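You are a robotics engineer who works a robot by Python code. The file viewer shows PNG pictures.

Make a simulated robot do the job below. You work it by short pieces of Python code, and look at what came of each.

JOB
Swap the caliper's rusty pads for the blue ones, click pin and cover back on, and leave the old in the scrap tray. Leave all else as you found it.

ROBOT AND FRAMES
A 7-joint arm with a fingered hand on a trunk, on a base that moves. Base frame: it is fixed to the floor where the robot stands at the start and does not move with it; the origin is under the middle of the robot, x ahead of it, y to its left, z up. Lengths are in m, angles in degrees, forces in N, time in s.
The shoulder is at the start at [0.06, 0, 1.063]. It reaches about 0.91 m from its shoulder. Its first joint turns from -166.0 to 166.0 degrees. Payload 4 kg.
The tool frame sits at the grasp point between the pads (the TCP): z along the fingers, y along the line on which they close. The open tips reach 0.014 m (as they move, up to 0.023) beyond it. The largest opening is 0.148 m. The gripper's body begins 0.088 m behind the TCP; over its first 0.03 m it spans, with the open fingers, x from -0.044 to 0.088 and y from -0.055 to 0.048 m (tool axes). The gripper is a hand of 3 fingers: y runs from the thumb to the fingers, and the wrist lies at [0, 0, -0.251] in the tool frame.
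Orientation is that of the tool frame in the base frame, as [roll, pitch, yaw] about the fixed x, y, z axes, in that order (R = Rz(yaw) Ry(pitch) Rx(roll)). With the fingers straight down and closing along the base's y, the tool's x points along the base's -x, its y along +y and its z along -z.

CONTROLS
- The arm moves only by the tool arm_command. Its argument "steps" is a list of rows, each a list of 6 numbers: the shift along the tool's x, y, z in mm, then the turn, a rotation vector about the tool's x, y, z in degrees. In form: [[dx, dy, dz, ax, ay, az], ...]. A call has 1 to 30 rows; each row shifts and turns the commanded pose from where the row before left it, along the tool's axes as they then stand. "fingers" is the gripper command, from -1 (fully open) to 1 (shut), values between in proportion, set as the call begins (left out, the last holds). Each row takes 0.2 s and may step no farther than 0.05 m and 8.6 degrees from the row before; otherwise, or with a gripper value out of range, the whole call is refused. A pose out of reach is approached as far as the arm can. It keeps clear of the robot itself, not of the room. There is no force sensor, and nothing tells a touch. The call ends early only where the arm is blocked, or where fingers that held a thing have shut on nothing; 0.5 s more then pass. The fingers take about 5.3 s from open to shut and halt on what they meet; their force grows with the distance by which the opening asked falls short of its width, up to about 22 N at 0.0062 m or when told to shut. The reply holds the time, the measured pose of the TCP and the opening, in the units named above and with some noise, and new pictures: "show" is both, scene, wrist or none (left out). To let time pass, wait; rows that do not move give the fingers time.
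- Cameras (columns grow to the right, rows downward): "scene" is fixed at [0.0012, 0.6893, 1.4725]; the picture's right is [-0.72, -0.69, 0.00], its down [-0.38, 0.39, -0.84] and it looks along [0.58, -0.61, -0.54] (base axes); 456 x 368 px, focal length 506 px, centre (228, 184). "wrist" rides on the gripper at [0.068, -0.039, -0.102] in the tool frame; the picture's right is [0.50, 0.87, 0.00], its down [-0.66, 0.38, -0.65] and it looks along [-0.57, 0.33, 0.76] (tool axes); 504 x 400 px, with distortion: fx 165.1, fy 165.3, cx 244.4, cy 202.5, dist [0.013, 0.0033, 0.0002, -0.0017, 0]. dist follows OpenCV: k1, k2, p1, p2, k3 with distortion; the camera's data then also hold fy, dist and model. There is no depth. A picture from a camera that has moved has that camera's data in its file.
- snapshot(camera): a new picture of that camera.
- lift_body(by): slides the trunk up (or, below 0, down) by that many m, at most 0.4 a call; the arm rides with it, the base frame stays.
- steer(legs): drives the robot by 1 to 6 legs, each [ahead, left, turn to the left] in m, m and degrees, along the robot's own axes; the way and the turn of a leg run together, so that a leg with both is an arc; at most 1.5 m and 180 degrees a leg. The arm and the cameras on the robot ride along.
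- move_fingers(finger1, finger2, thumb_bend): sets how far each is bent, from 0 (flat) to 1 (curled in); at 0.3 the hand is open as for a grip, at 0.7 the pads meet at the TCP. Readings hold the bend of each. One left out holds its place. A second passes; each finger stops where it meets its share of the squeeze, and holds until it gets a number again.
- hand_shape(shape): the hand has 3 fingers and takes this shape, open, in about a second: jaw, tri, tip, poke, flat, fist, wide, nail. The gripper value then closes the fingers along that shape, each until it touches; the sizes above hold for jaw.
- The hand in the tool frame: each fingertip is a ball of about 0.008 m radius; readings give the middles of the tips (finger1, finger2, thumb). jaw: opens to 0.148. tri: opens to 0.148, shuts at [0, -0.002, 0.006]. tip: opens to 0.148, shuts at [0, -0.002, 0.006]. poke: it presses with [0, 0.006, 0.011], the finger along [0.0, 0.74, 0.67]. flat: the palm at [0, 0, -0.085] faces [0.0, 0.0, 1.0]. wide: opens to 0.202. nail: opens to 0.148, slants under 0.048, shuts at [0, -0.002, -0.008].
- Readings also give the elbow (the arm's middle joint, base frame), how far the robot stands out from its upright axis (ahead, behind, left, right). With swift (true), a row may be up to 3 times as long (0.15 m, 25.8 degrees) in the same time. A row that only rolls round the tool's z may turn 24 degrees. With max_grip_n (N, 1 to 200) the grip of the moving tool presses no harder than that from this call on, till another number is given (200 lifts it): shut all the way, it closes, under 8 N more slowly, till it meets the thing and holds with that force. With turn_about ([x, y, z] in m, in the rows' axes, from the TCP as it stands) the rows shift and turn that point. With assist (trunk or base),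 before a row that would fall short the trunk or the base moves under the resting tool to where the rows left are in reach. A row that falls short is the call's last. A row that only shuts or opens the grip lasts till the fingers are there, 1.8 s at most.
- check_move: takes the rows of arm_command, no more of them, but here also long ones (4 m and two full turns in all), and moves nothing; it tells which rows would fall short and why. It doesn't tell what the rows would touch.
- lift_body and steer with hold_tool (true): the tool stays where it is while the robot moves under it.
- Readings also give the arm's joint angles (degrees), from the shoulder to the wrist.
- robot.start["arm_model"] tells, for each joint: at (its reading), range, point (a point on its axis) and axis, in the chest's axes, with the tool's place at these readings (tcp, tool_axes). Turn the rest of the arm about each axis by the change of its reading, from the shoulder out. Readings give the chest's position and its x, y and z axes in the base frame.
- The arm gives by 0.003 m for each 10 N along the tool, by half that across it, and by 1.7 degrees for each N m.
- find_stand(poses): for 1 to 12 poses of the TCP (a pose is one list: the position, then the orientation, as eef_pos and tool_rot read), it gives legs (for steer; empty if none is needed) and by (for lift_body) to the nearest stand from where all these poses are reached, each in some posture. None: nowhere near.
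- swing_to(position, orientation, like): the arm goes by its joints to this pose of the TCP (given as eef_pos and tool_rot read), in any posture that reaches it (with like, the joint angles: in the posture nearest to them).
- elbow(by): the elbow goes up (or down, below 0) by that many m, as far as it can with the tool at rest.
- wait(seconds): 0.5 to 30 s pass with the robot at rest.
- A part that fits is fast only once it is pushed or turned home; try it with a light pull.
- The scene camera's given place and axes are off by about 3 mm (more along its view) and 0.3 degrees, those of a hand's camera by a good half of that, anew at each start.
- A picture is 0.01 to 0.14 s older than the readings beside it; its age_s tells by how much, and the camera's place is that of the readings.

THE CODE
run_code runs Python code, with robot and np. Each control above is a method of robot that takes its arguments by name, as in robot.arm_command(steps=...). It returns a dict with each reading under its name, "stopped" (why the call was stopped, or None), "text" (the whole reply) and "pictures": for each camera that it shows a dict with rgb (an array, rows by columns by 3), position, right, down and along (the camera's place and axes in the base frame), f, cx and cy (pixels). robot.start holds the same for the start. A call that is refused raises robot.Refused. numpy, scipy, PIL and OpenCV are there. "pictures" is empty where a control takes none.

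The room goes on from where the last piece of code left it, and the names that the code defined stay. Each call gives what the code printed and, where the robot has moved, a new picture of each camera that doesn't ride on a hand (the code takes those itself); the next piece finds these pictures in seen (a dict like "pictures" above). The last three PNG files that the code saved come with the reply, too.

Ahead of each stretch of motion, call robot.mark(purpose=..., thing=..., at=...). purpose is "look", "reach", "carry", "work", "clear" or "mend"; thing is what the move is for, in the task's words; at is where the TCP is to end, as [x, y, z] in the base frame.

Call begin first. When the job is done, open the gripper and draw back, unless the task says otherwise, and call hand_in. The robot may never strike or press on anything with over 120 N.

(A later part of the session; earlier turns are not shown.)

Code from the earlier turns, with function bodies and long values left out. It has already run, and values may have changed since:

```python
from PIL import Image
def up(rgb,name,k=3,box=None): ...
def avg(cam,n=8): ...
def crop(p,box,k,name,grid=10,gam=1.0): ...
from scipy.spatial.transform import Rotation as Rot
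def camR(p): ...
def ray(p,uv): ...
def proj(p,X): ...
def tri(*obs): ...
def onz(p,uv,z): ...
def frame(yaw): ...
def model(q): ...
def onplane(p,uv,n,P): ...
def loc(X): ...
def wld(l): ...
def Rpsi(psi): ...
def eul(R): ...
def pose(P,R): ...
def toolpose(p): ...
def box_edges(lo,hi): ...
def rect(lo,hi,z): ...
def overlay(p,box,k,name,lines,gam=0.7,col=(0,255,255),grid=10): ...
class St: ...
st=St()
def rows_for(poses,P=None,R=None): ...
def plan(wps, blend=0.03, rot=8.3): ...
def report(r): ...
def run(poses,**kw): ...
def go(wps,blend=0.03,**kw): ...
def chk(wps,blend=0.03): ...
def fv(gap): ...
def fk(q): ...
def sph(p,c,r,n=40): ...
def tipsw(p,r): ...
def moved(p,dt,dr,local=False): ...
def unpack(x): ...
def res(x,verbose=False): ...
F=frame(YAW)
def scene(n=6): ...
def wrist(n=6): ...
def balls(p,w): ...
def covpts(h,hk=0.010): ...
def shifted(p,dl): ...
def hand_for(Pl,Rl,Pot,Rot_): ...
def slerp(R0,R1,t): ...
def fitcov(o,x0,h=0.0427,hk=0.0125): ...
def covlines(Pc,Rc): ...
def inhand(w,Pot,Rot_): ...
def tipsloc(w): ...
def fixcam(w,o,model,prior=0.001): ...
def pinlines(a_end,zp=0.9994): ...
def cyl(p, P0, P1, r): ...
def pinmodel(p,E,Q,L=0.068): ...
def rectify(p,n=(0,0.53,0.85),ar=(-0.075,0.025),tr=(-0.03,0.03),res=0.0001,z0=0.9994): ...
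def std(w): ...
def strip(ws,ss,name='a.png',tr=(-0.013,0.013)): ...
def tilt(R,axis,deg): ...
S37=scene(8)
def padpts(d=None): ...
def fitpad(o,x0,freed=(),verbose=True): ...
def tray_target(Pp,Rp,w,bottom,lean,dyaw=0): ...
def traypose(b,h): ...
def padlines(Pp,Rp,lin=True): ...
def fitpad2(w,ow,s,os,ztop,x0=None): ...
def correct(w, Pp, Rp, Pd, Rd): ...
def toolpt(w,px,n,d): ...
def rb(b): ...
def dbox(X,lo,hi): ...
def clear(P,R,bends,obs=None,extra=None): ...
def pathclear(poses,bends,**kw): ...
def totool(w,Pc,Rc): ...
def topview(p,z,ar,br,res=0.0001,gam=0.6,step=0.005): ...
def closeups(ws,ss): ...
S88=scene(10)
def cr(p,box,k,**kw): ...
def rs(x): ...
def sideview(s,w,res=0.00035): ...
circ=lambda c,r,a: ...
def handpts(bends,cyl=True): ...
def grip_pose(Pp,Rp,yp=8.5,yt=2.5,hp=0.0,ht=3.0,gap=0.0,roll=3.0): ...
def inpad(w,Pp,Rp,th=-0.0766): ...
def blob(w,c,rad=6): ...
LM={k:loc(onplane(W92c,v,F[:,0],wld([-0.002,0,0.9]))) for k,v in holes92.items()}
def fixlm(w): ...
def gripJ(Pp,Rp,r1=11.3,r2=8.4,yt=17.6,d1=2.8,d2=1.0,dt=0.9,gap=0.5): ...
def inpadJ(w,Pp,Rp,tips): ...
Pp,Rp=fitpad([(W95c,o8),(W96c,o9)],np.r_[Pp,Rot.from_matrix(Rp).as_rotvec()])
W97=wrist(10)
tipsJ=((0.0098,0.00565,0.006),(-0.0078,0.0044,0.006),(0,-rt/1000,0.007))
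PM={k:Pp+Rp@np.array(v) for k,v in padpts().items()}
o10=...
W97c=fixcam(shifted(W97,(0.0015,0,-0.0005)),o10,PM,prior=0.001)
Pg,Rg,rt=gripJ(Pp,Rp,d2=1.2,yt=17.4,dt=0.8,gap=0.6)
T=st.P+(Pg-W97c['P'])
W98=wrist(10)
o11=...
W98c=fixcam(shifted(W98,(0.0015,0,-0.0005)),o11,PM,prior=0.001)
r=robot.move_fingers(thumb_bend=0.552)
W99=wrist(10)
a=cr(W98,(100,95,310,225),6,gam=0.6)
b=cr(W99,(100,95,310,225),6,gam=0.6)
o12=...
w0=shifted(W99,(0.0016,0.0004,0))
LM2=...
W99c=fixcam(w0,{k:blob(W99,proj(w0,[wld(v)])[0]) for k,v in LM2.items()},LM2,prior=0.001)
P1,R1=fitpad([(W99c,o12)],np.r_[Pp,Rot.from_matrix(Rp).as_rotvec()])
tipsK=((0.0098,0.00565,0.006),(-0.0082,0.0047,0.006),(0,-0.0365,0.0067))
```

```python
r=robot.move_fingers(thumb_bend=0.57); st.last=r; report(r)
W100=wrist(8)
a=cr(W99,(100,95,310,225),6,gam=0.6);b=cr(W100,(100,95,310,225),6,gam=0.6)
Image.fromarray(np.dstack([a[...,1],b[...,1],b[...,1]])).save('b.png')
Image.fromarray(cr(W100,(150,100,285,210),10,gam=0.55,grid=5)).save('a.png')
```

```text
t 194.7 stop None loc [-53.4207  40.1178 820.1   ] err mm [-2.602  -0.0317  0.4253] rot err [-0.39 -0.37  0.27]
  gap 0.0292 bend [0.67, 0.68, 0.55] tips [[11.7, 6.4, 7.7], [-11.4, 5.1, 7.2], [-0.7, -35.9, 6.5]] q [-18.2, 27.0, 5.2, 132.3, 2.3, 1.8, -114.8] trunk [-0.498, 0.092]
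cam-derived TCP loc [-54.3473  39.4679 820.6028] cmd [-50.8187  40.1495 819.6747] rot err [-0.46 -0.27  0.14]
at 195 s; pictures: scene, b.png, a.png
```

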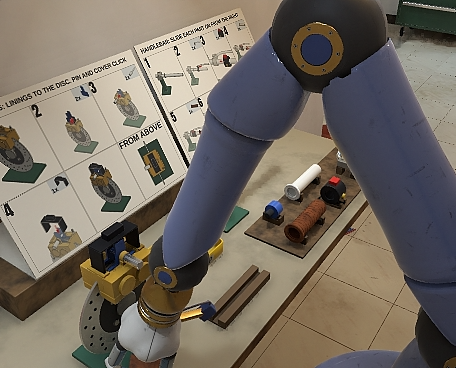

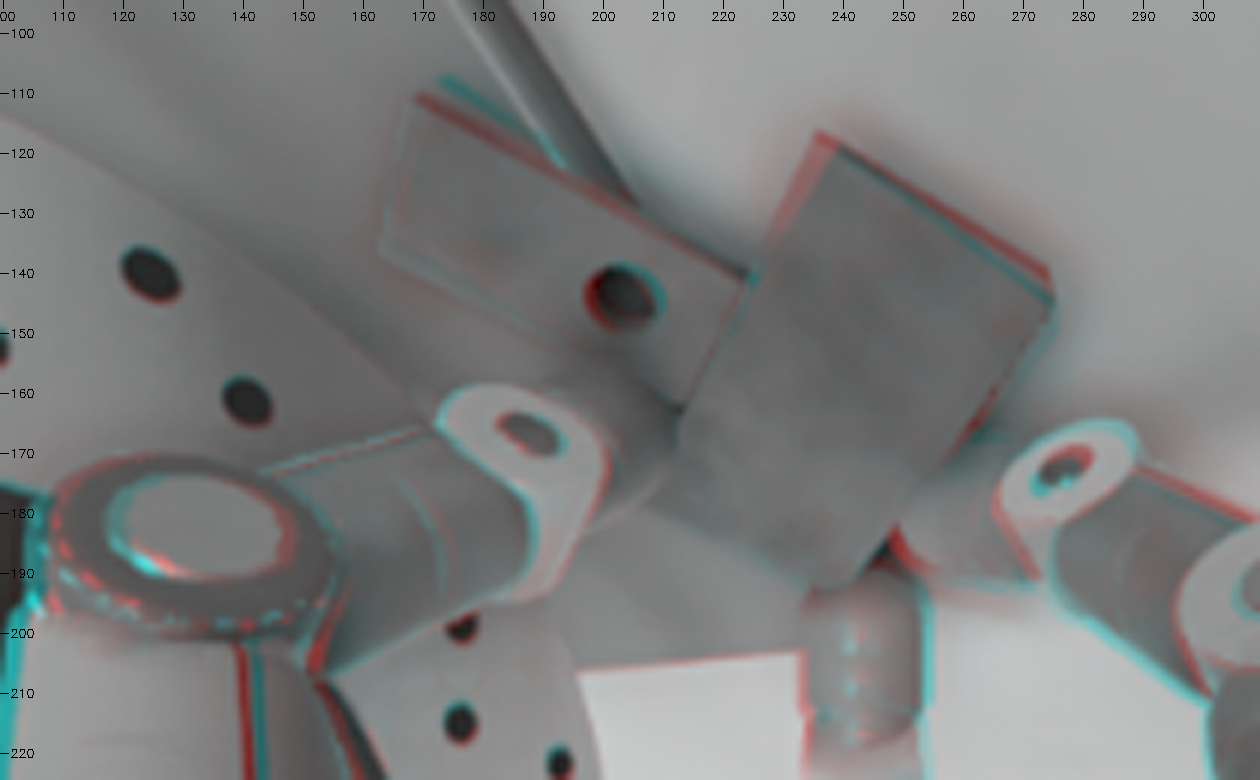

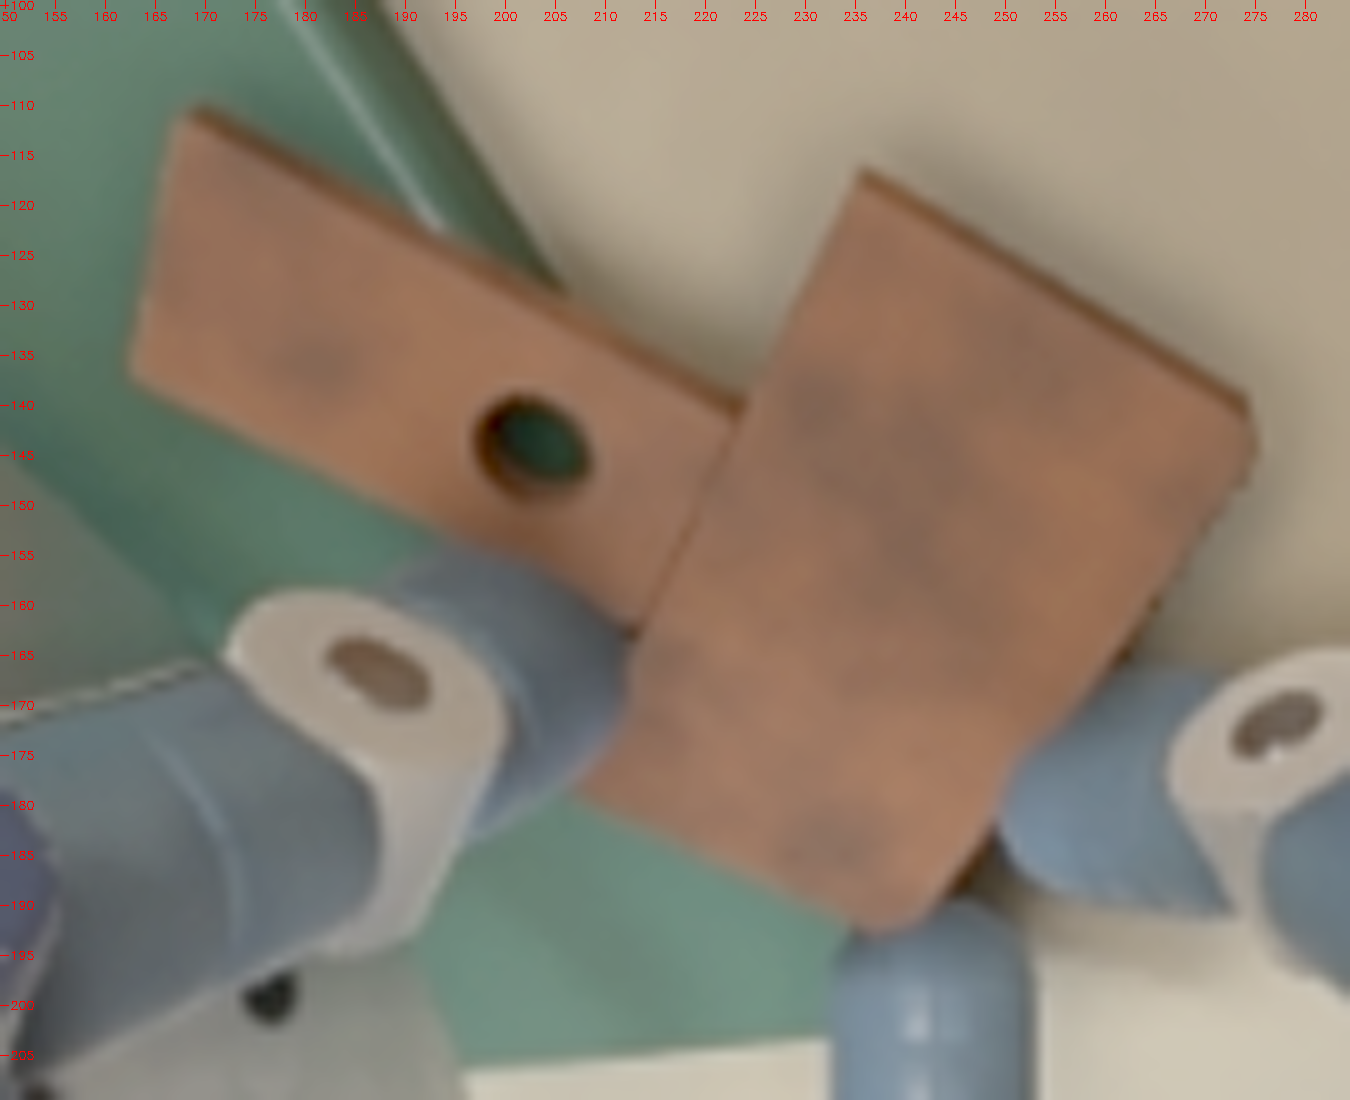

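```python
W100b=wrist(8)
o13=dict(tR=(167.2,111.2),tRi=(169.6,109),tL=(161.8,137.6),rR=(223.4,141.8),rL=(213.4,162.4),TR=(235.1,117.4),TRi=(235.8,115.4),BR=(276.6,142),hole=(202.7,144.5),BL=(239.5,194.5))
W100c=shifted(W100,(0.0016,0.0004,0))
P1,R1=fitpad([(W100c,o13)],np.r_[Pp,Rot.from_matrix(Rp).as_rotvec()])
tipsK=((0.0115,0.0064,0.007),(-0.0105,0.0055,0.007),(0,-0.0365,0.0067)); inpadJ(W100c,P1,R1,tipsK)
print('change',np.abs(W100b['rgb'][100:210,150:285].astype(float)-W100['rgb'][100:210,150:285]).mean())
robot.mark(purpose='carry',thing='rusty pad',at=list(wld([0.06,-0.16,0.825])))
r=go([(st.P+F@np.array([-0.0025,0,0.008]),Rg,0.002)])
W101=wrist(10)
a=cr(W100,(100,95,310,225),6,gam=0.6);b=cr(W101,(100,95,310,225),6,gam=0.6)
Image.fromarray(np.dstack([a[...,1],b[...,1],b[...,1]])).save('b.png')
Image.fromarray(cr(W101,(150,100,285,210),10,gam=0.55,grid=5)).save('a.png')
```

```text
cam-derived TCP loc [-54.3473  39.4679 820.6028] cmd [-50.8187  40.1495 819.6747] rot err [-0.46 -0.27  0.14]
pos [-25.5 -22.  815.9] rot [ 47.8  73.8 -32. ] {} sd [0.2 0.1 0.3] [0.4 0.7 0.5]
  res [-0.2 -0.1  0.1  0.   0.4  0.1  0.1  0.   0.1  0.5  0.  -0.2  0.1 -0.5  0.   0.2 -0.1  0.3 -0.5 -0.3]
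  ball [-63.   39.3 809.8] in pad (depth,y,z) [  3.2   6.5 -71.8]
  ball [-45.8  51.1 816.8] in pad (depth,y,z) [  1.1  28.3 -70.4]
  ball [-29.7  10.9 817.4] in pad (depth,y,z) [  0.5  16.8 -28.7]
change 2.074253647586981
t 196.3 stop None loc [-55.4672  40.6296 826.8   ] err mm [-2.1485  0.4801 -0.8747] rot err [-0.14 -0.06  0.19]
  gap 0.026 bend [0.68, 0.69, 0.55] tips [[9.9, 5.0, 5.5], [-7.6, 4.8, 6.0], [0.4, -33.3, 4.6]] q [-17.2, 25.5, 6.1, 132.9, 2.1, 2.9, -114.8] trunk [-0.498, 0.092]
cam-derived TCP loc [-55.9145  40.8336 828.3199] cmd [-53.3187  40.1495 827.6747] rot err [-0.25 -0.17  0.07]
at 196 s; pictures: scene, b.png, a.png
```

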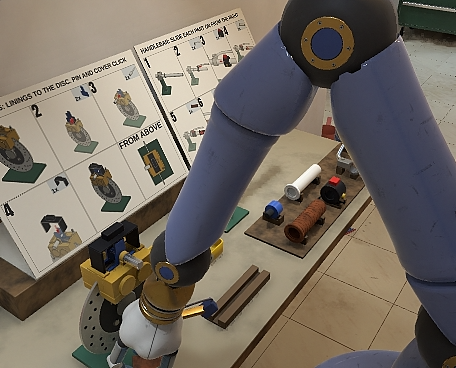

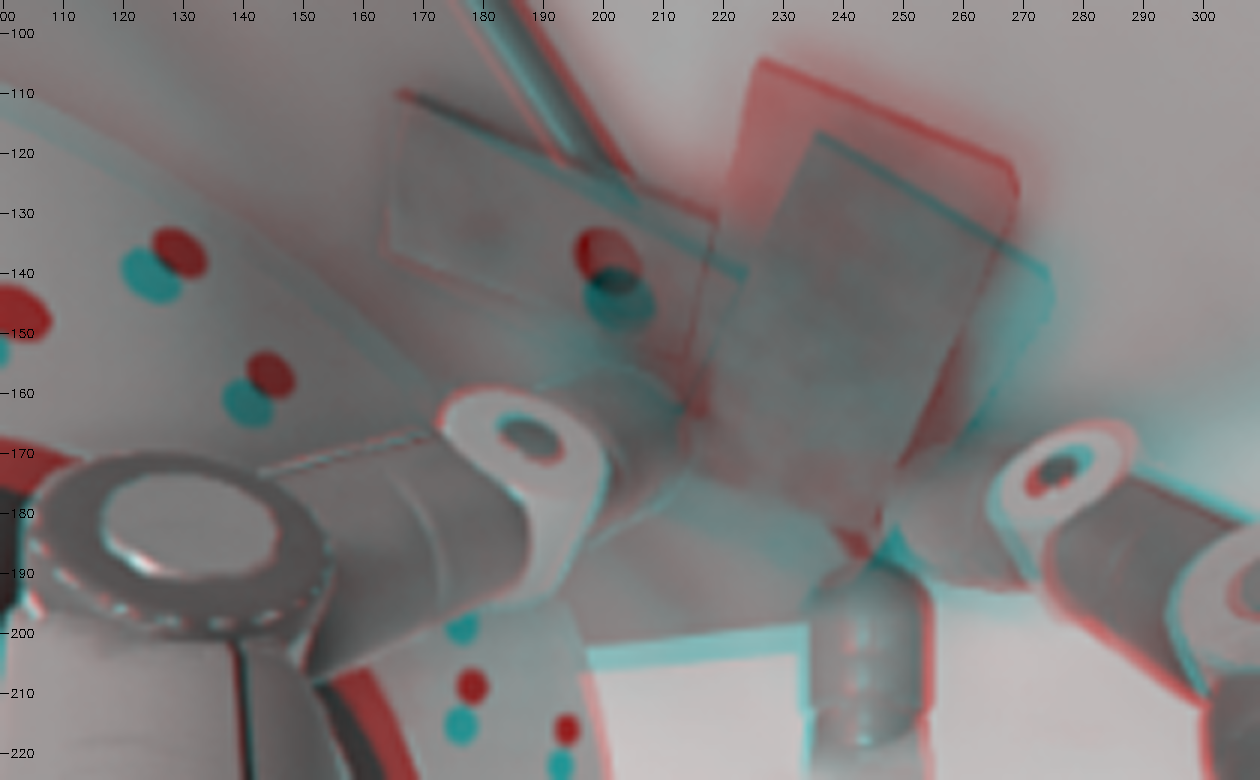

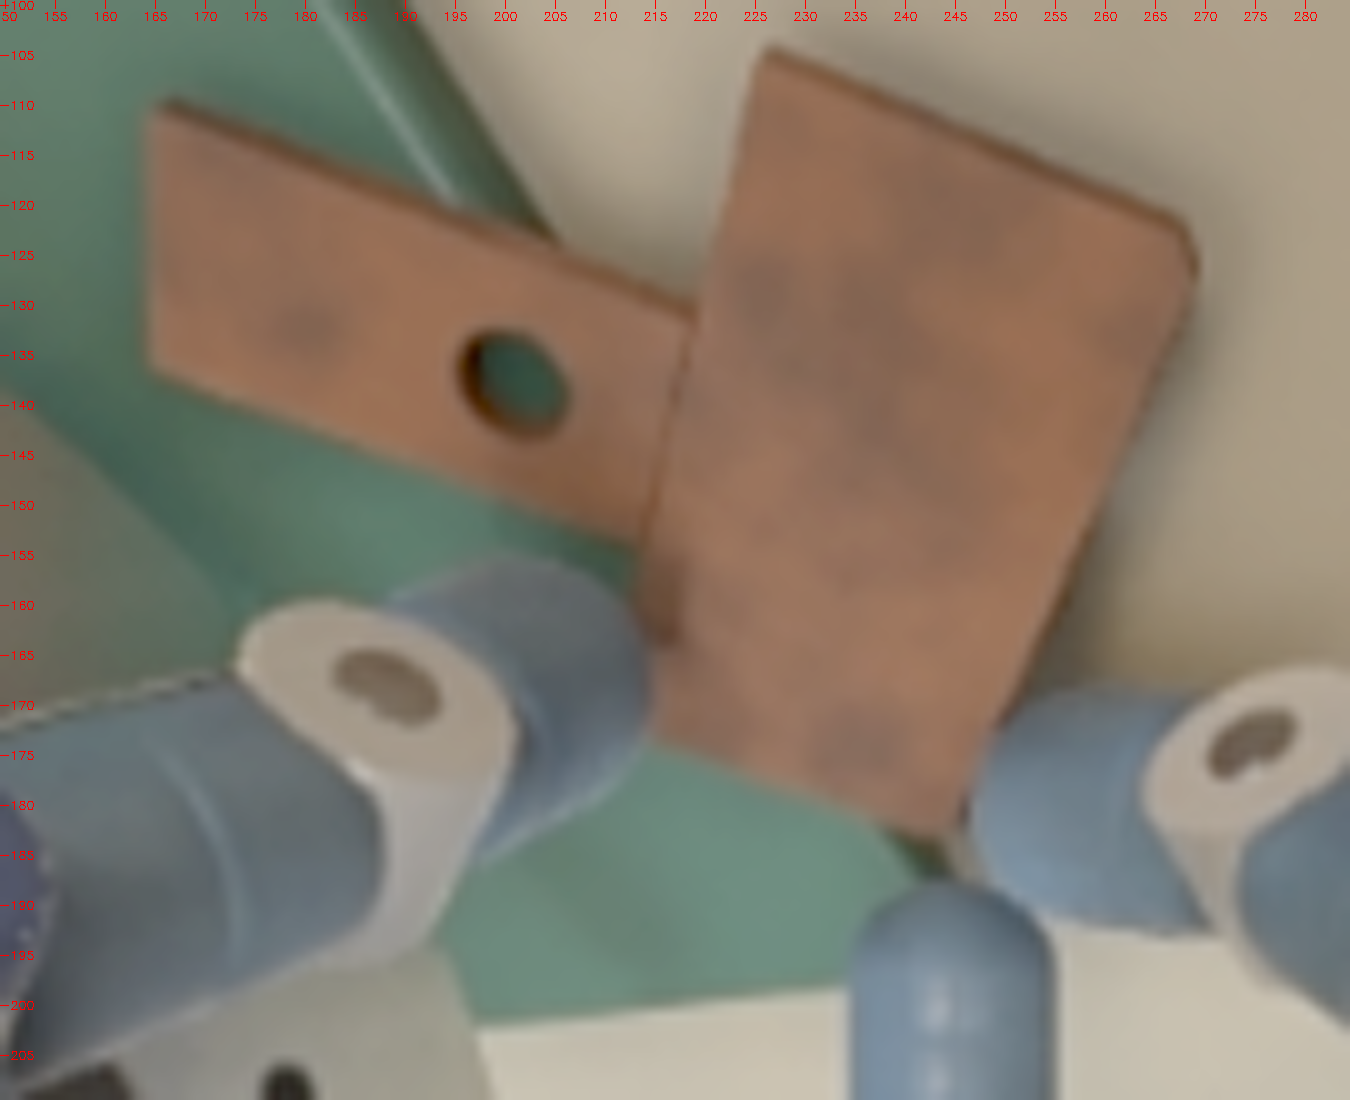

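```python
o14=dict(tR=(163.8,110.8),tRi=(166,108.6),tL=(163.9,137),rR=(219,131.6),rL=(213.5,154.7),TR=(225.4,105.2),TRi=(226.2,103.4),BR=(270.6,123.8),hole=(200.8,138),BL=(244.3,184.7))
w0=shifted(W101,(0.0016,0.0004,0)); 
W101c=fixcam(w0,{k:blob(W101,proj(w0,[wld(v)])[0]) for k,v in LM2.items()},LM2,prior=0.001)
Pp,Rp=fitpad([(W101c,o14)],np.r_[P1,Rot.from_matrix(R1).as_rotvec()])
inpadJ(W101c,Pp,Rp,((0.0098,0.00565,0.006),(-0.0078,0.0045,0.006),(0,-0.034,0.006))); print({k:((Pp+Rp@np.array(v))*1000).round(1).tolist() for k,v in padpts().items() if k[-1]!='i'}); print(Rp)
overlay(W101c,(0,0,504,400),2,'a.png',padlines(Pp,Rp),gam=0.6,grid=50)
S101=scene(8); overlay(S101,(90,300,190,368),10,'b.png',padlines(Pp,Rp),gam=0.55,grid=5)
ims=[cr(S88,(55,215,125,285),7,gam=0.7),cr(S37,(80,190,150,260),7,gam=0.7)]
Image.fromarray(np.hstack(ims)).save('c.png')
```

```text
shift [-0.58 -1.56 -0.58] TCP [-54.9  39.7 827.7] res [-0.1 -0.1  0.   0.1  0.  -0. ]
pos [-20.5 -21.  816. ] rot [ 40.   77.4 -25.7] {} sd [0.2 0.1 0.3] [0.5 0.7 0.5]
  res [-0.2 -0.2  0.4  0.   0.2  0.2  0.   0.5  0.2  0.3 -0.2 -0.3  0.2 -0.4  0.1  0.  -0.3  0.3 -0.6 -0.4]
  ball [-63.8  39.4 818.5] in pad (depth,y,z) [ -4.3  15.4 -72.5]
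  ball [-49.7  48.5 824.2] in pad (depth,y,z) [ -6.4  32.4 -68.2]
  ball [-33.6  12.7 824.9] in pad (depth,y,z) [ -7.7  17.4 -31.9]
{'BL': [-50.5, 42.3, 816.9], 'BR': [-85.0, 4.8, 806.7], 'TL': [-29.2, 22.3, 818.8], 'TR': [-63.7, -15.3, 808.6], 'rL': [-40.5, 10.0, 815.5], 'rR': [-52.4, -3.0, 811.9], 'tL': [-14.6, -14.5, 817.8], 'tR': [-26.5, -27.5, 814.3], 'hole': [-38.3, -4.2, 814.4]}
[[ 0.1817  0.6633  0.726 ]
 [ 0.0988  0.7222 -0.6846]
 [-0.9784  0.1961  0.0657]]
at 196 s; pictures: a.png, b.png, c.png
```

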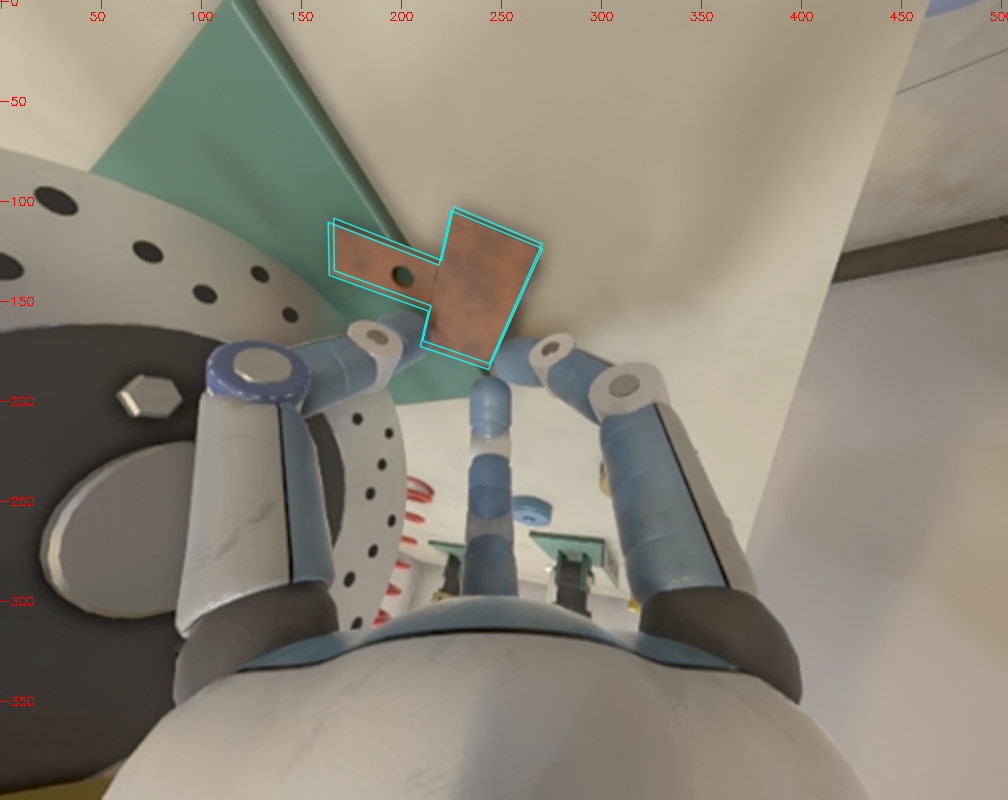

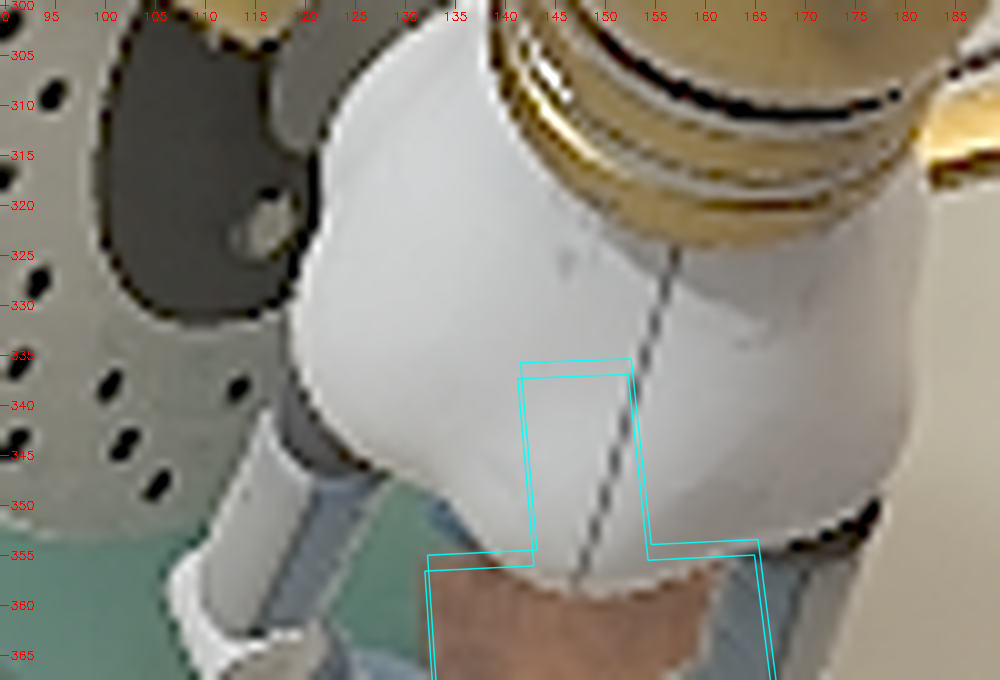

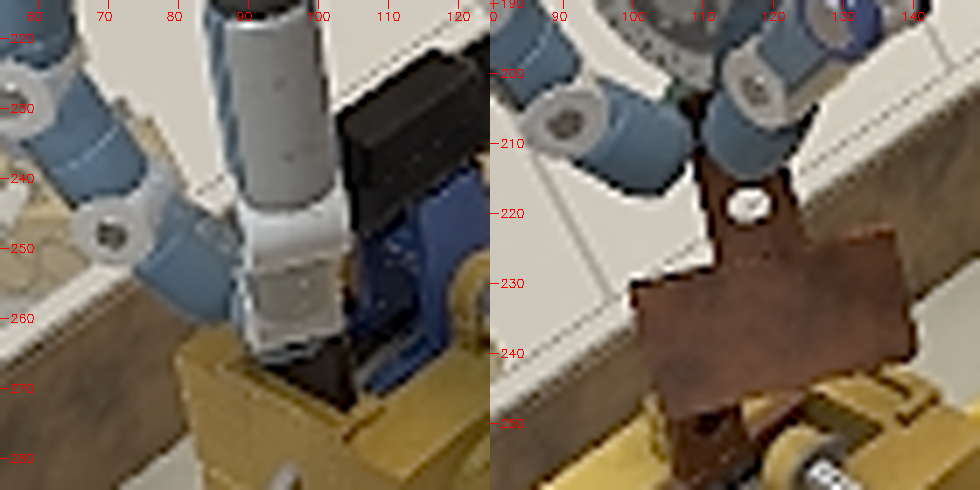

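```python
Pg,Rg,rt=gripJ(Pp,Rp,r1=15.8,r2=8.5,yt=17.3,d1=0.4,d2=1.2,dt=-0.9,gap=0.0)
print(rt,(loc(Pg)*1000).round(1),(F.T@Rg).round(3),[{k:float(round(v*1000,1)) for k,v in clear(Pg,Rg,(0.662,0.698,b)).items() if v<0.02} for b in (0.49,0.54)])
tipsJ=((0.013,0.0075,0.006),(-0.0074,0.0043,0.006),(0,-rt/1000,0.0066))
inpadJ(dict(P=Pg,R=Rg),Pp,Rp,tipsJ)
off=F@np.array([0.0013,0.0006,0.0]); Ta=Pg+off+Rg@np.array([0,0.001,-0.010])
wps=[(st.P+st.R@np.array([0,0,-0.006]),st.R,0.005,0.004),(Ta,Rg,0.006)]
pathclear(plan(wps),(0.68,0.698,0.56)); chk(wps+[(Pg+off,Rg,0.005)])
```

```text
40.803992263152395 [-63.9  32.6 818.8] [[-0.537 -0.822  0.19 ]
 [-0.832  0.553  0.04 ]
 [-0.138 -0.137 -0.981]] [{'body': 6.0, 'green': 3.2, 'table': -0.3, 'hub': 0.7, 'disc': 6.7}, {'body': 6.0, 'green': 1.5, 'table': -0.3, 'hub': 3.8, 'disc': 9.8}]
  ball [-75.9  26.2 810.1] in pad (depth,y,z) [  0.4  -3.8 -72.8]
  ball [-62.3  41.4 813.3] in pad (depth,y,z) [  1.2  16.8 -73.2]
  ball [-29.1  10.3 817.9] in pad (depth,y,z) [ -0.3  17.3 -27.5]
[-54.  40. 830.] [('body', 7), ('green', 9), ('table', 10)]
[-57.  38. 832.] [('body', 7), ('green', 12), ('table', 13)]
[-60.  36. 831.] [('body', 5), ('hub', 10), ('table', 12)]
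[-64.  34. 829.] [('body', 5), ('hub', 8), ('table', 11)]
[-65.  33. 828.] [('body', 5), ('hub', 6), ('table', 10)]
every row is in reach
fingertips at the last pose, as now bent (base frame): [[0.423, 0.409, 0.811], [0.43, 0.426, 0.813], [0.462, 0.402, 0.819]]
at 196 s; pictures: scene
```

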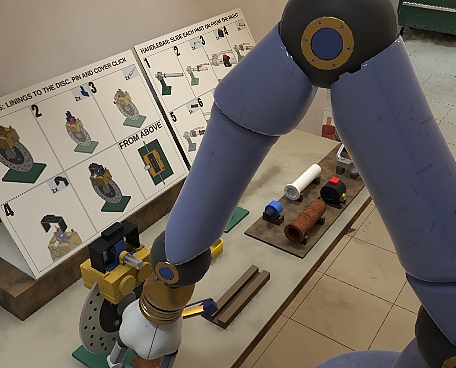

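```python
robot.mark(purpose='mend',thing='fallen rusty pad',at=list(Pg))
r=go(wps,max_grip_n=8)
r=robot.move_fingers(finger1=0.662,finger2=0.699,thumb_bend=0.505); st.last=r; report(r)
W102=wrist(10)
overlay(shifted(W102,(0.0013,0,-0.0003)),(140,85,300,215),8,'a.png',padlines(Pp,Rp),gam=0.55,grid=5)
Image.fromarray(cr(W102,(155,85,290,205),10,gam=0.55,grid=5)).save('b.png')
```

```text
t 197.8 stop None loc [-67.5755  33.4596 827.7   ] err mm [-2.2766  0.098  -0.7703] rot err [-0.19 -0.06 -0.08]
  gap 0.026 bend [0.68, 0.69, 0.55] tips [[10.8, 6.1, 6.1], [-7.6, 4.8, 6.0], [0.4, -33.3, 4.6]] q [-21.4, 25.7, 3.4, 128.7, -9.4, 14.6, -122.2] trunk [-0.498, 0.092]
t 198.7 stop None loc [-67.5306  33.7562 827.5   ] err mm [-2.2318  0.3946 -0.9703] rot err [-0.19 -0.06 -0.08]
  gap 0.0389 bend [0.66, 0.69, 0.5] tips [[12.9, 7.3, 5.9], [-7.6, 4.8, 6.0], [-0.6, -45.1, 5.9]] q [-21.4, 25.8, 3.4, 128.7, -9.4, 14.6, -122.3] trunk [-0.498, 0.092]
cam-derived TCP loc [-66.9179  34.3791 828.694 ] cmd [-65.2988  33.3616 828.4703] rot err [-0.11 -0.02 -0.21]
at 199 s; pictures: scene, a.png, b.png
```

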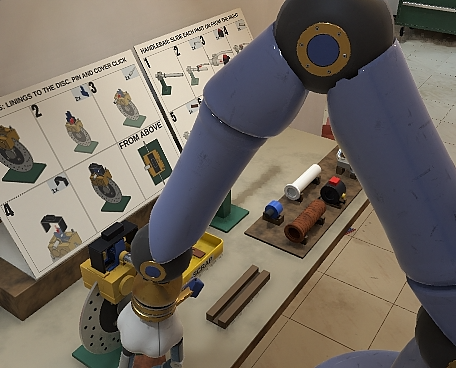

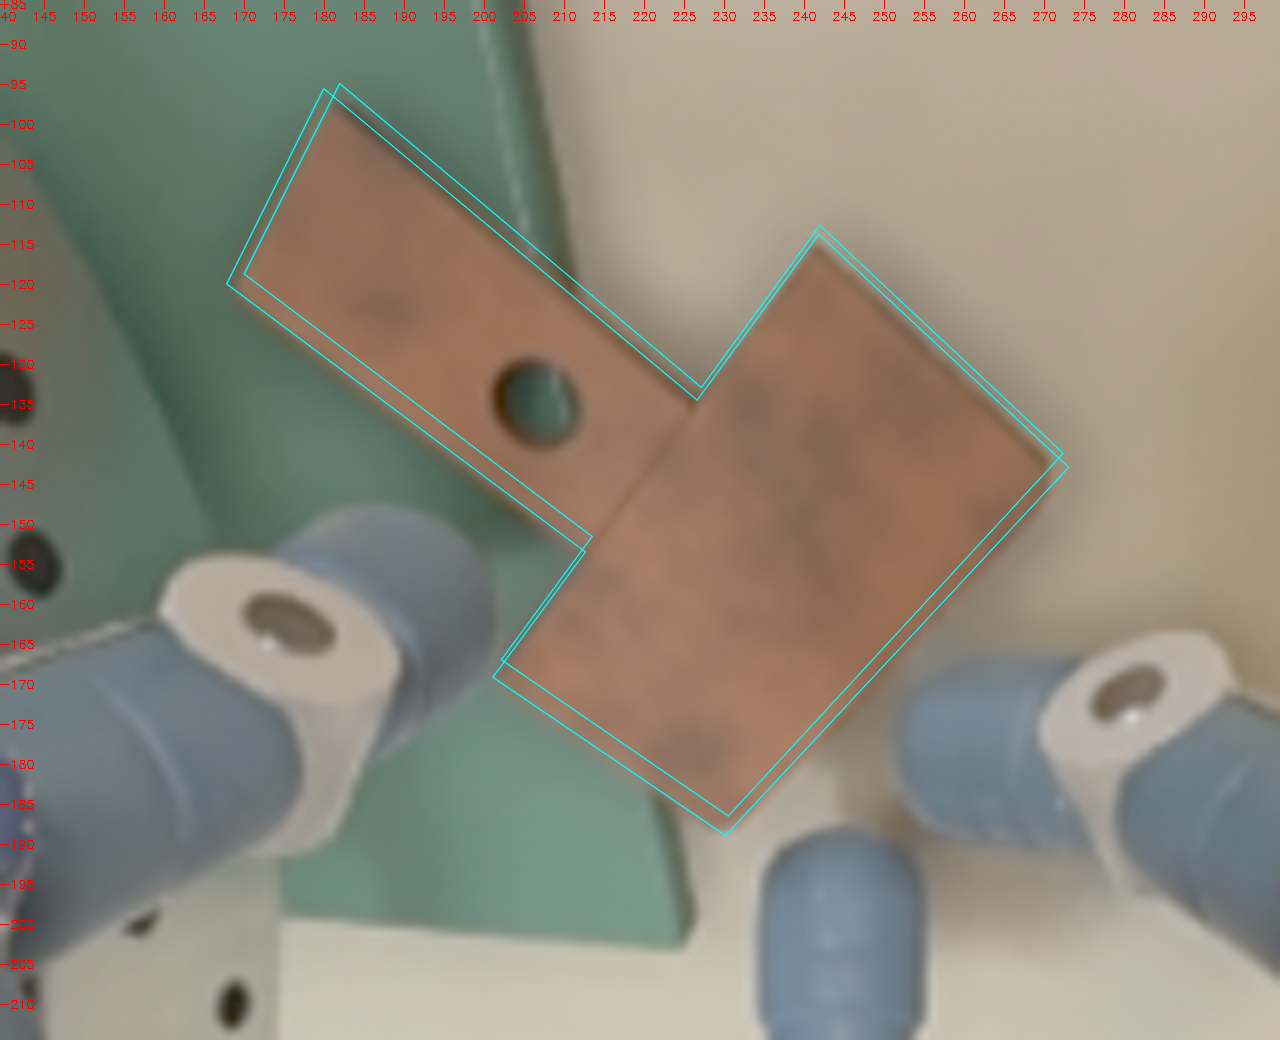

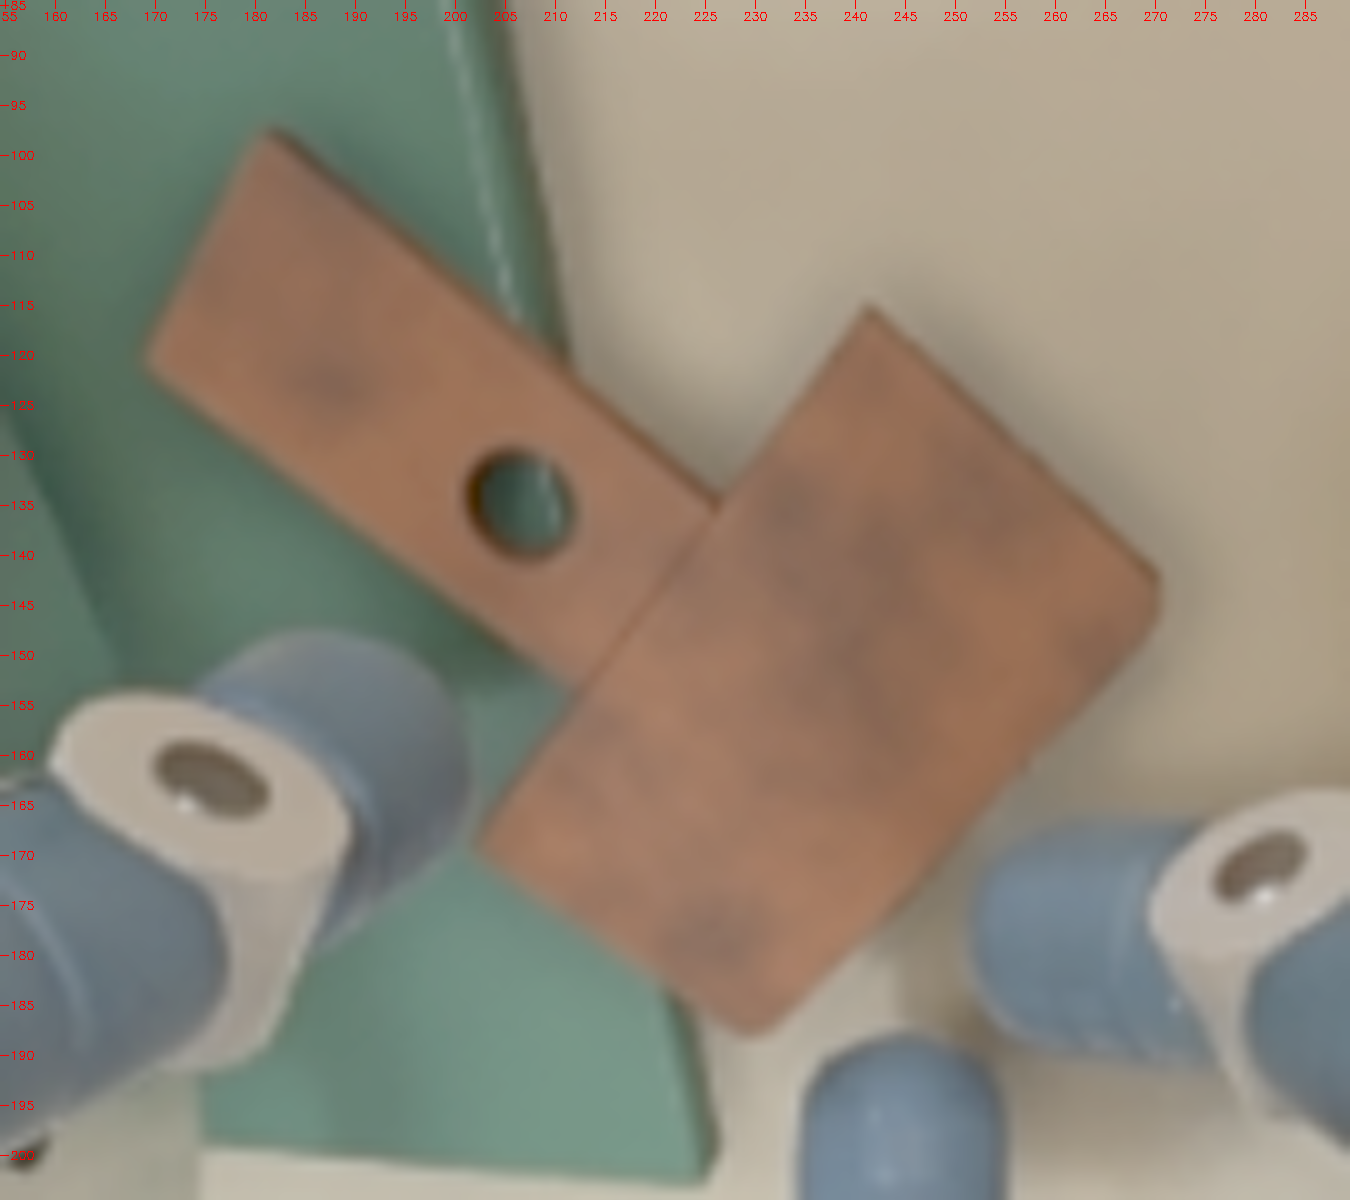

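```python
o15=dict(tR=(180.6,97.4),tRi=(182.2,96.4),tL=(168.4,121),rR=(226.3,135.8),rL=(212,154),TR=(241.2,115.2),BR=(272.1,144.2),TL=(201.4,169.5),hole=(206.5,135.1),BL=(230.2,189.8))
W102c=shifted(W102,(0.0012,-0.0005,-0.0005))
P1,R1=fitpad([(W102c,o15)],np.r_[Pp,Rot.from_matrix(Rp).as_rotvec()])
print({k:((P1+R1@np.array(v))*1000).round(1).tolist() for k,v in padpts().items() if k[-1]!='i'}); print(R1)
inpadJ(W102c,P1,R1,tipsJ)
print([(loc(onz(W102c,(225.5,203.5),z))*1000).round(1) for z in (0.806,0.808)],(loc(onz(W102c,(226.7,199.5),0.8))*1000).round(1))
print([(loc(onz(W102c,(205.3,113),z))*1000).round(1) for z in (0.806,0.808)],(loc(onz(W102c,(210.3,113),0.8))*1000).round(1))
Pg,Rg,rt=gripJ(P1,R1,r1=15.8,r2=8.8,yt=17.3,d1=0.4,d2=1.0,dt=-0.9,gap=0.0)
print(rt,(loc(Pg)*1000).round(1),(F.T@Rg)[:,2].round(3),[{k:float(round(v*1000,1)) for k,v in clear(Pg,Rg,(0.662,0.698,b)).items() if v<0.02} for b in (0.5,0.54)])
inpadJ(dict(P=Pg,R=Rg),P1,R1,tipsJ)
```

```text
pos [-19.9 -20.3 814.5] rot [ 39.9  78.8 -25.8] {} sd [0.2 0.2 0.5] [0.5 0.9 0.6]
  res [-0.2 -0.2  0.3  0.2  0.1  0.1 -0.1 -0.2  0.5  0.3  0.   0.   0.3 -0.  -0.3  0.1 -0.3 -0.1 -0.3 -0.3]
{'BL': [-50.1, 42.8, 816.3], 'BR': [-84.6, 5.1, 806.7], 'TL': [-28.7, 22.8, 817.6], 'TR': [-63.2, -14.8, 808.0], 'rL': [-40.0, 10.5, 814.5], 'rR': [-51.9, -2.5, 811.2], 'tL': [-13.9, -13.8, 816.2], 'tR': [-25.9, -26.8, 812.8], 'hole': [-37.8, -3.6, 813.4]}
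[[ 0.1598  0.664   0.7304]
 [ 0.1043  0.7244 -0.6814]
 [-0.9816  0.1851  0.0465]]
  ball [-77.7  27.5 819.5] in pad (depth,y,z) [ -9.2  -2.9 -74.6]
  ball [-64.1  42.6 822.7] in pad (depth,y,z) [ -8.6  17.8 -74.8]
  ball [-31.   11.4 827.4] in pad (depth,y,z) [-11.1  18.  -29.2]
[array([-39. ,  70.9, 806. ]), array([-39.9,  68.9, 808. ])] [-38.7  70.7 800. ]
[array([-37.3, -15.9, 806. ]), array([-38.2, -16.4, 808. ])] [-38.5 -14.2 800. ]
40.59914461691151 [-63.   33.1 818.7] [ 0.171  0.056 -0.984] [{'body': 2.8, 'pin': 16.3, 'green': 1.4, 'table': -0.1, 'hub': -0.4, 'disc': 5.6}, {'body': 2.8, 'pin': 16.3, 'green': 0.2, 'table': -0.1, 'hub': 2.1, 'disc': 8.1}]
  ball [-75.2  26.9 810.1] in pad (depth,y,z) [  0.4  -3.4 -72.8]
  ball [-61.5  42.  813.3] in pad (depth,y,z) [  1.   17.3 -73. ]
  ball [-28.3  10.8 816.7] in pad (depth,y,z) [ -0.3  17.3 -27.3]
at 199 s; pictures: none, as the robot has not moved
```

```python
Pp=(Pp+P1)/2+np.array([0.0003,0.0003,0]); Rp=slerp(Rp,R1,0.5)
Pg,Rg,rt=gripJ(Pp,Rp,r1=15.8,r2=8.8,yt=17.0,d1=0.6,d2=1.0,dt=-1.1,gap=-0.3)
inpadJ(dict(P=Pg,R=Rg),Pp,Rp,tipsJ); print({k:float(round(v*1000,1)) for k,v in clear(Pg,Rg,(0.662,0.698,0.505)).items() if v<0.02})
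T=st.P+(Pg-W102c['P']); print(loc(T)*1000)
r=go([(T+Rg@np.array([0,0.0006,-0.004]),Rg,0.003,0.002),(T,Rg,0.002)])
W103=wrist(10)
overlay(shifted(W103,(0.0012,0,-0.0003)),(140,85,300,215),8,'a.png',padlines(Pp,Rp),gam=0.55,grid=5)
Image.fromarray(cr(W103,(155,90,290,210),10,gam=0.55,grid=5)).save('b.png')
```

```text
ball [-75.   26.6 809.9] in pad (depth,y,z) [  0.6  -3.6 -72.5]
  ball [-61.4  41.7 813.5] in pad (depth,y,z) [  1.   17.  -72.7]
  ball [-28.3  10.4 817.5] in pad (depth,y,z) [ -0.5  17.1 -27. ]
{'body': 5.3, 'pin': 19.2, 'green': 2.2, 'table': -0.4, 'hub': 1.0, 'disc': 7.0}
[-62.5743  32.3311 819.032 ]
t 199.9 stop None loc [-64.684   32.5166 819.5   ] err mm [-2.1096  0.1855  0.468 ] rot err [-0.28  0.01  0.18]
  gap 0.0389 bend [0.66, 0.69, 0.5] tips [[12.9, 7.3, 5.9], [-7.6, 4.8, 6.0], [-0.6, -45.1, 5.9]] q [-19.3, 27.3, 4.8, 128.5, -9.0, 13.0, -123.5] trunk [-0.498, 0.092]
cam-derived TCP loc [-65.0177  32.7811 819.6335] cmd [-62.5743  32.3311 819.032 ] rot err [-0.37 -0.02  0.18]
at 200 s; pictures: scene, a.png, b.png
```

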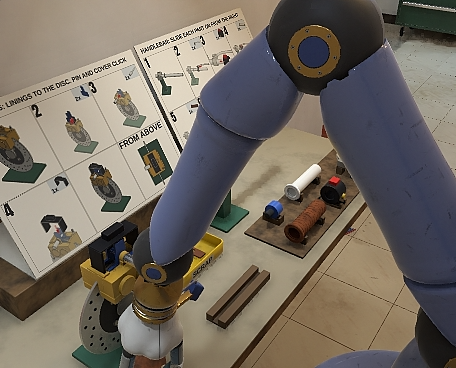

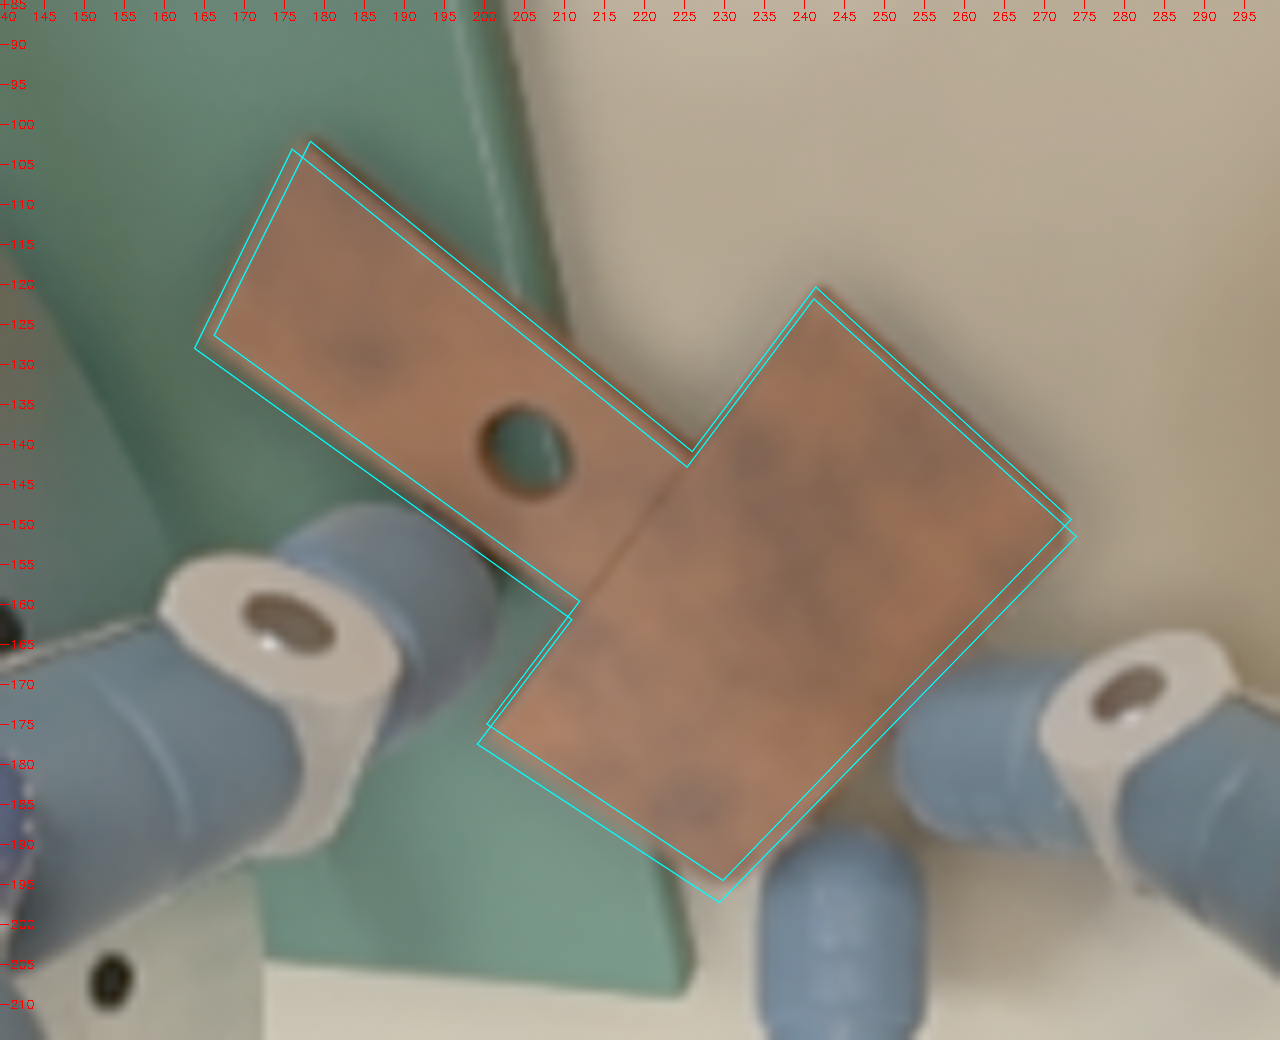

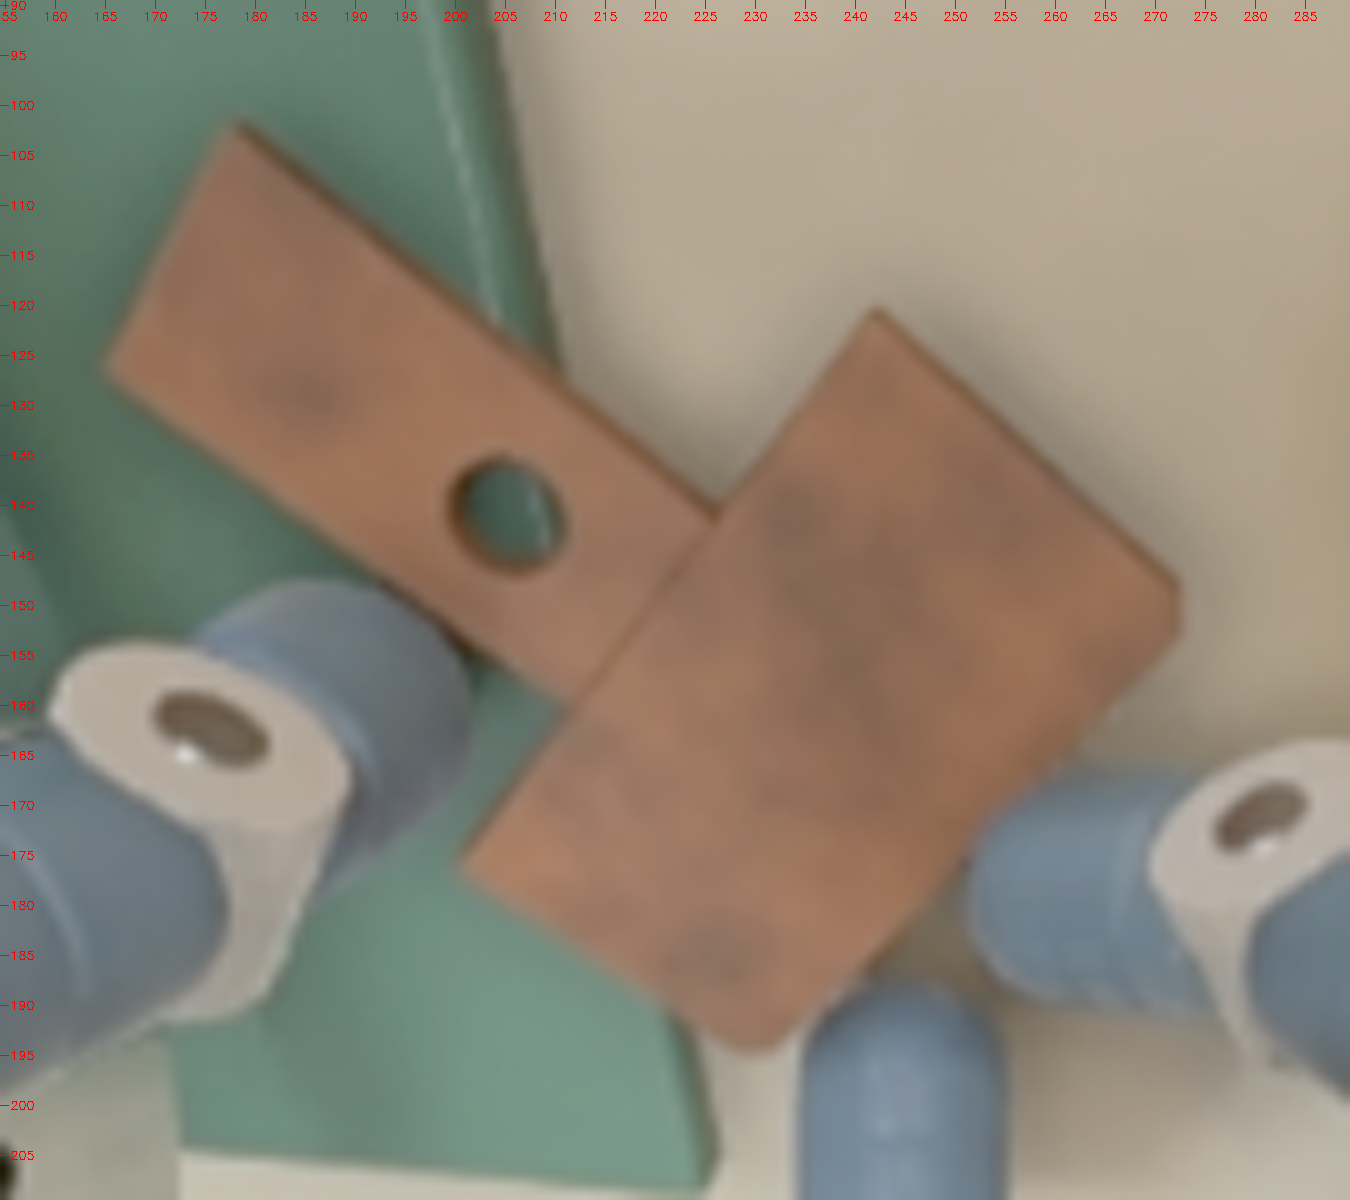

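```python
o16=dict(tR=(177.2,101.9),tRi=(179,100.6),tL=(164.2,127),rR=(226.1,141.7),rL=(211.5,160.3),TR=(241.7,120.8),BR=(274.3,150.5),TL=(200.2,176.3),hole=(205.2,141.2),BL=(230.3,196.3))
PM={k:Pp+Rp@np.array(v) for k,v in padpts().items()}
W103c=fixcam(shifted(W103,(0.0012,0,-0.0003)),o16,PM,prior=0.001); inpadJ(W103c,Pp,Rp,tipsJ)
P1,R1=fitpad([(W103c,o16)],np.r_[Pp,Rot.from_matrix(Rp).as_rotvec()]); inpadJ(W103c,P1,R1,tipsJ)
a=cr(W102,(100,125,330,245),6,gam=0.6);b=cr(W103,(100,125,330,245),6,gam=0.6)
Image.fromarray(np.dstack([a[...,1],b[...,1],b[...,1]])).save('b.png')
```

```text
shift [0.28 0.44 0.92] TCP [-63.5  33.2 820.3] res [-0.3 -0.   0.2  0.3  0.5 -0.2 -0.  -0.   0.1  0.5  0.2 -0.2  0.3 -0.2 -0.4  0.1 -0.4 -0.1 -0.4 -0.1]
  ball [-75.5  26.9 811.5] in pad (depth,y,z) [ -1.   -3.5 -73. ]
  ball [-61.9  42.1 814.9] in pad (depth,y,z) [ -0.5  17.2 -73.2]
  ball [-28.8  10.8 819.2] in pad (depth,y,z) [ -2.2  17.4 -27.6]
pos [-20.  -20.4 815.4] rot [ 39.7  77.9 -26. ] {} sd [0.2 0.2 0.4] [0.5 0.8 0.5]
  res [-0.3  0.   0.1  0.3  0.4 -0.2 -0.  -0.   0.2  0.4  0.3 -0.1  0.3 -0.2 -0.4  0.  -0.3 -0.1 -0.3 -0.3]
  ball [-75.5  26.9 811.5] in pad (depth,y,z) [ -1.2  -3.5 -73. ]
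  ball [-61.9  42.1 814.9] in pad (depth,y,z) [ -0.8  17.1 -73.2]
  ball [-28.8  10.8 819.2] in pad (depth,y,z) [ -2.2  17.4 -27.5]
at 200 s; pictures: b.png
```

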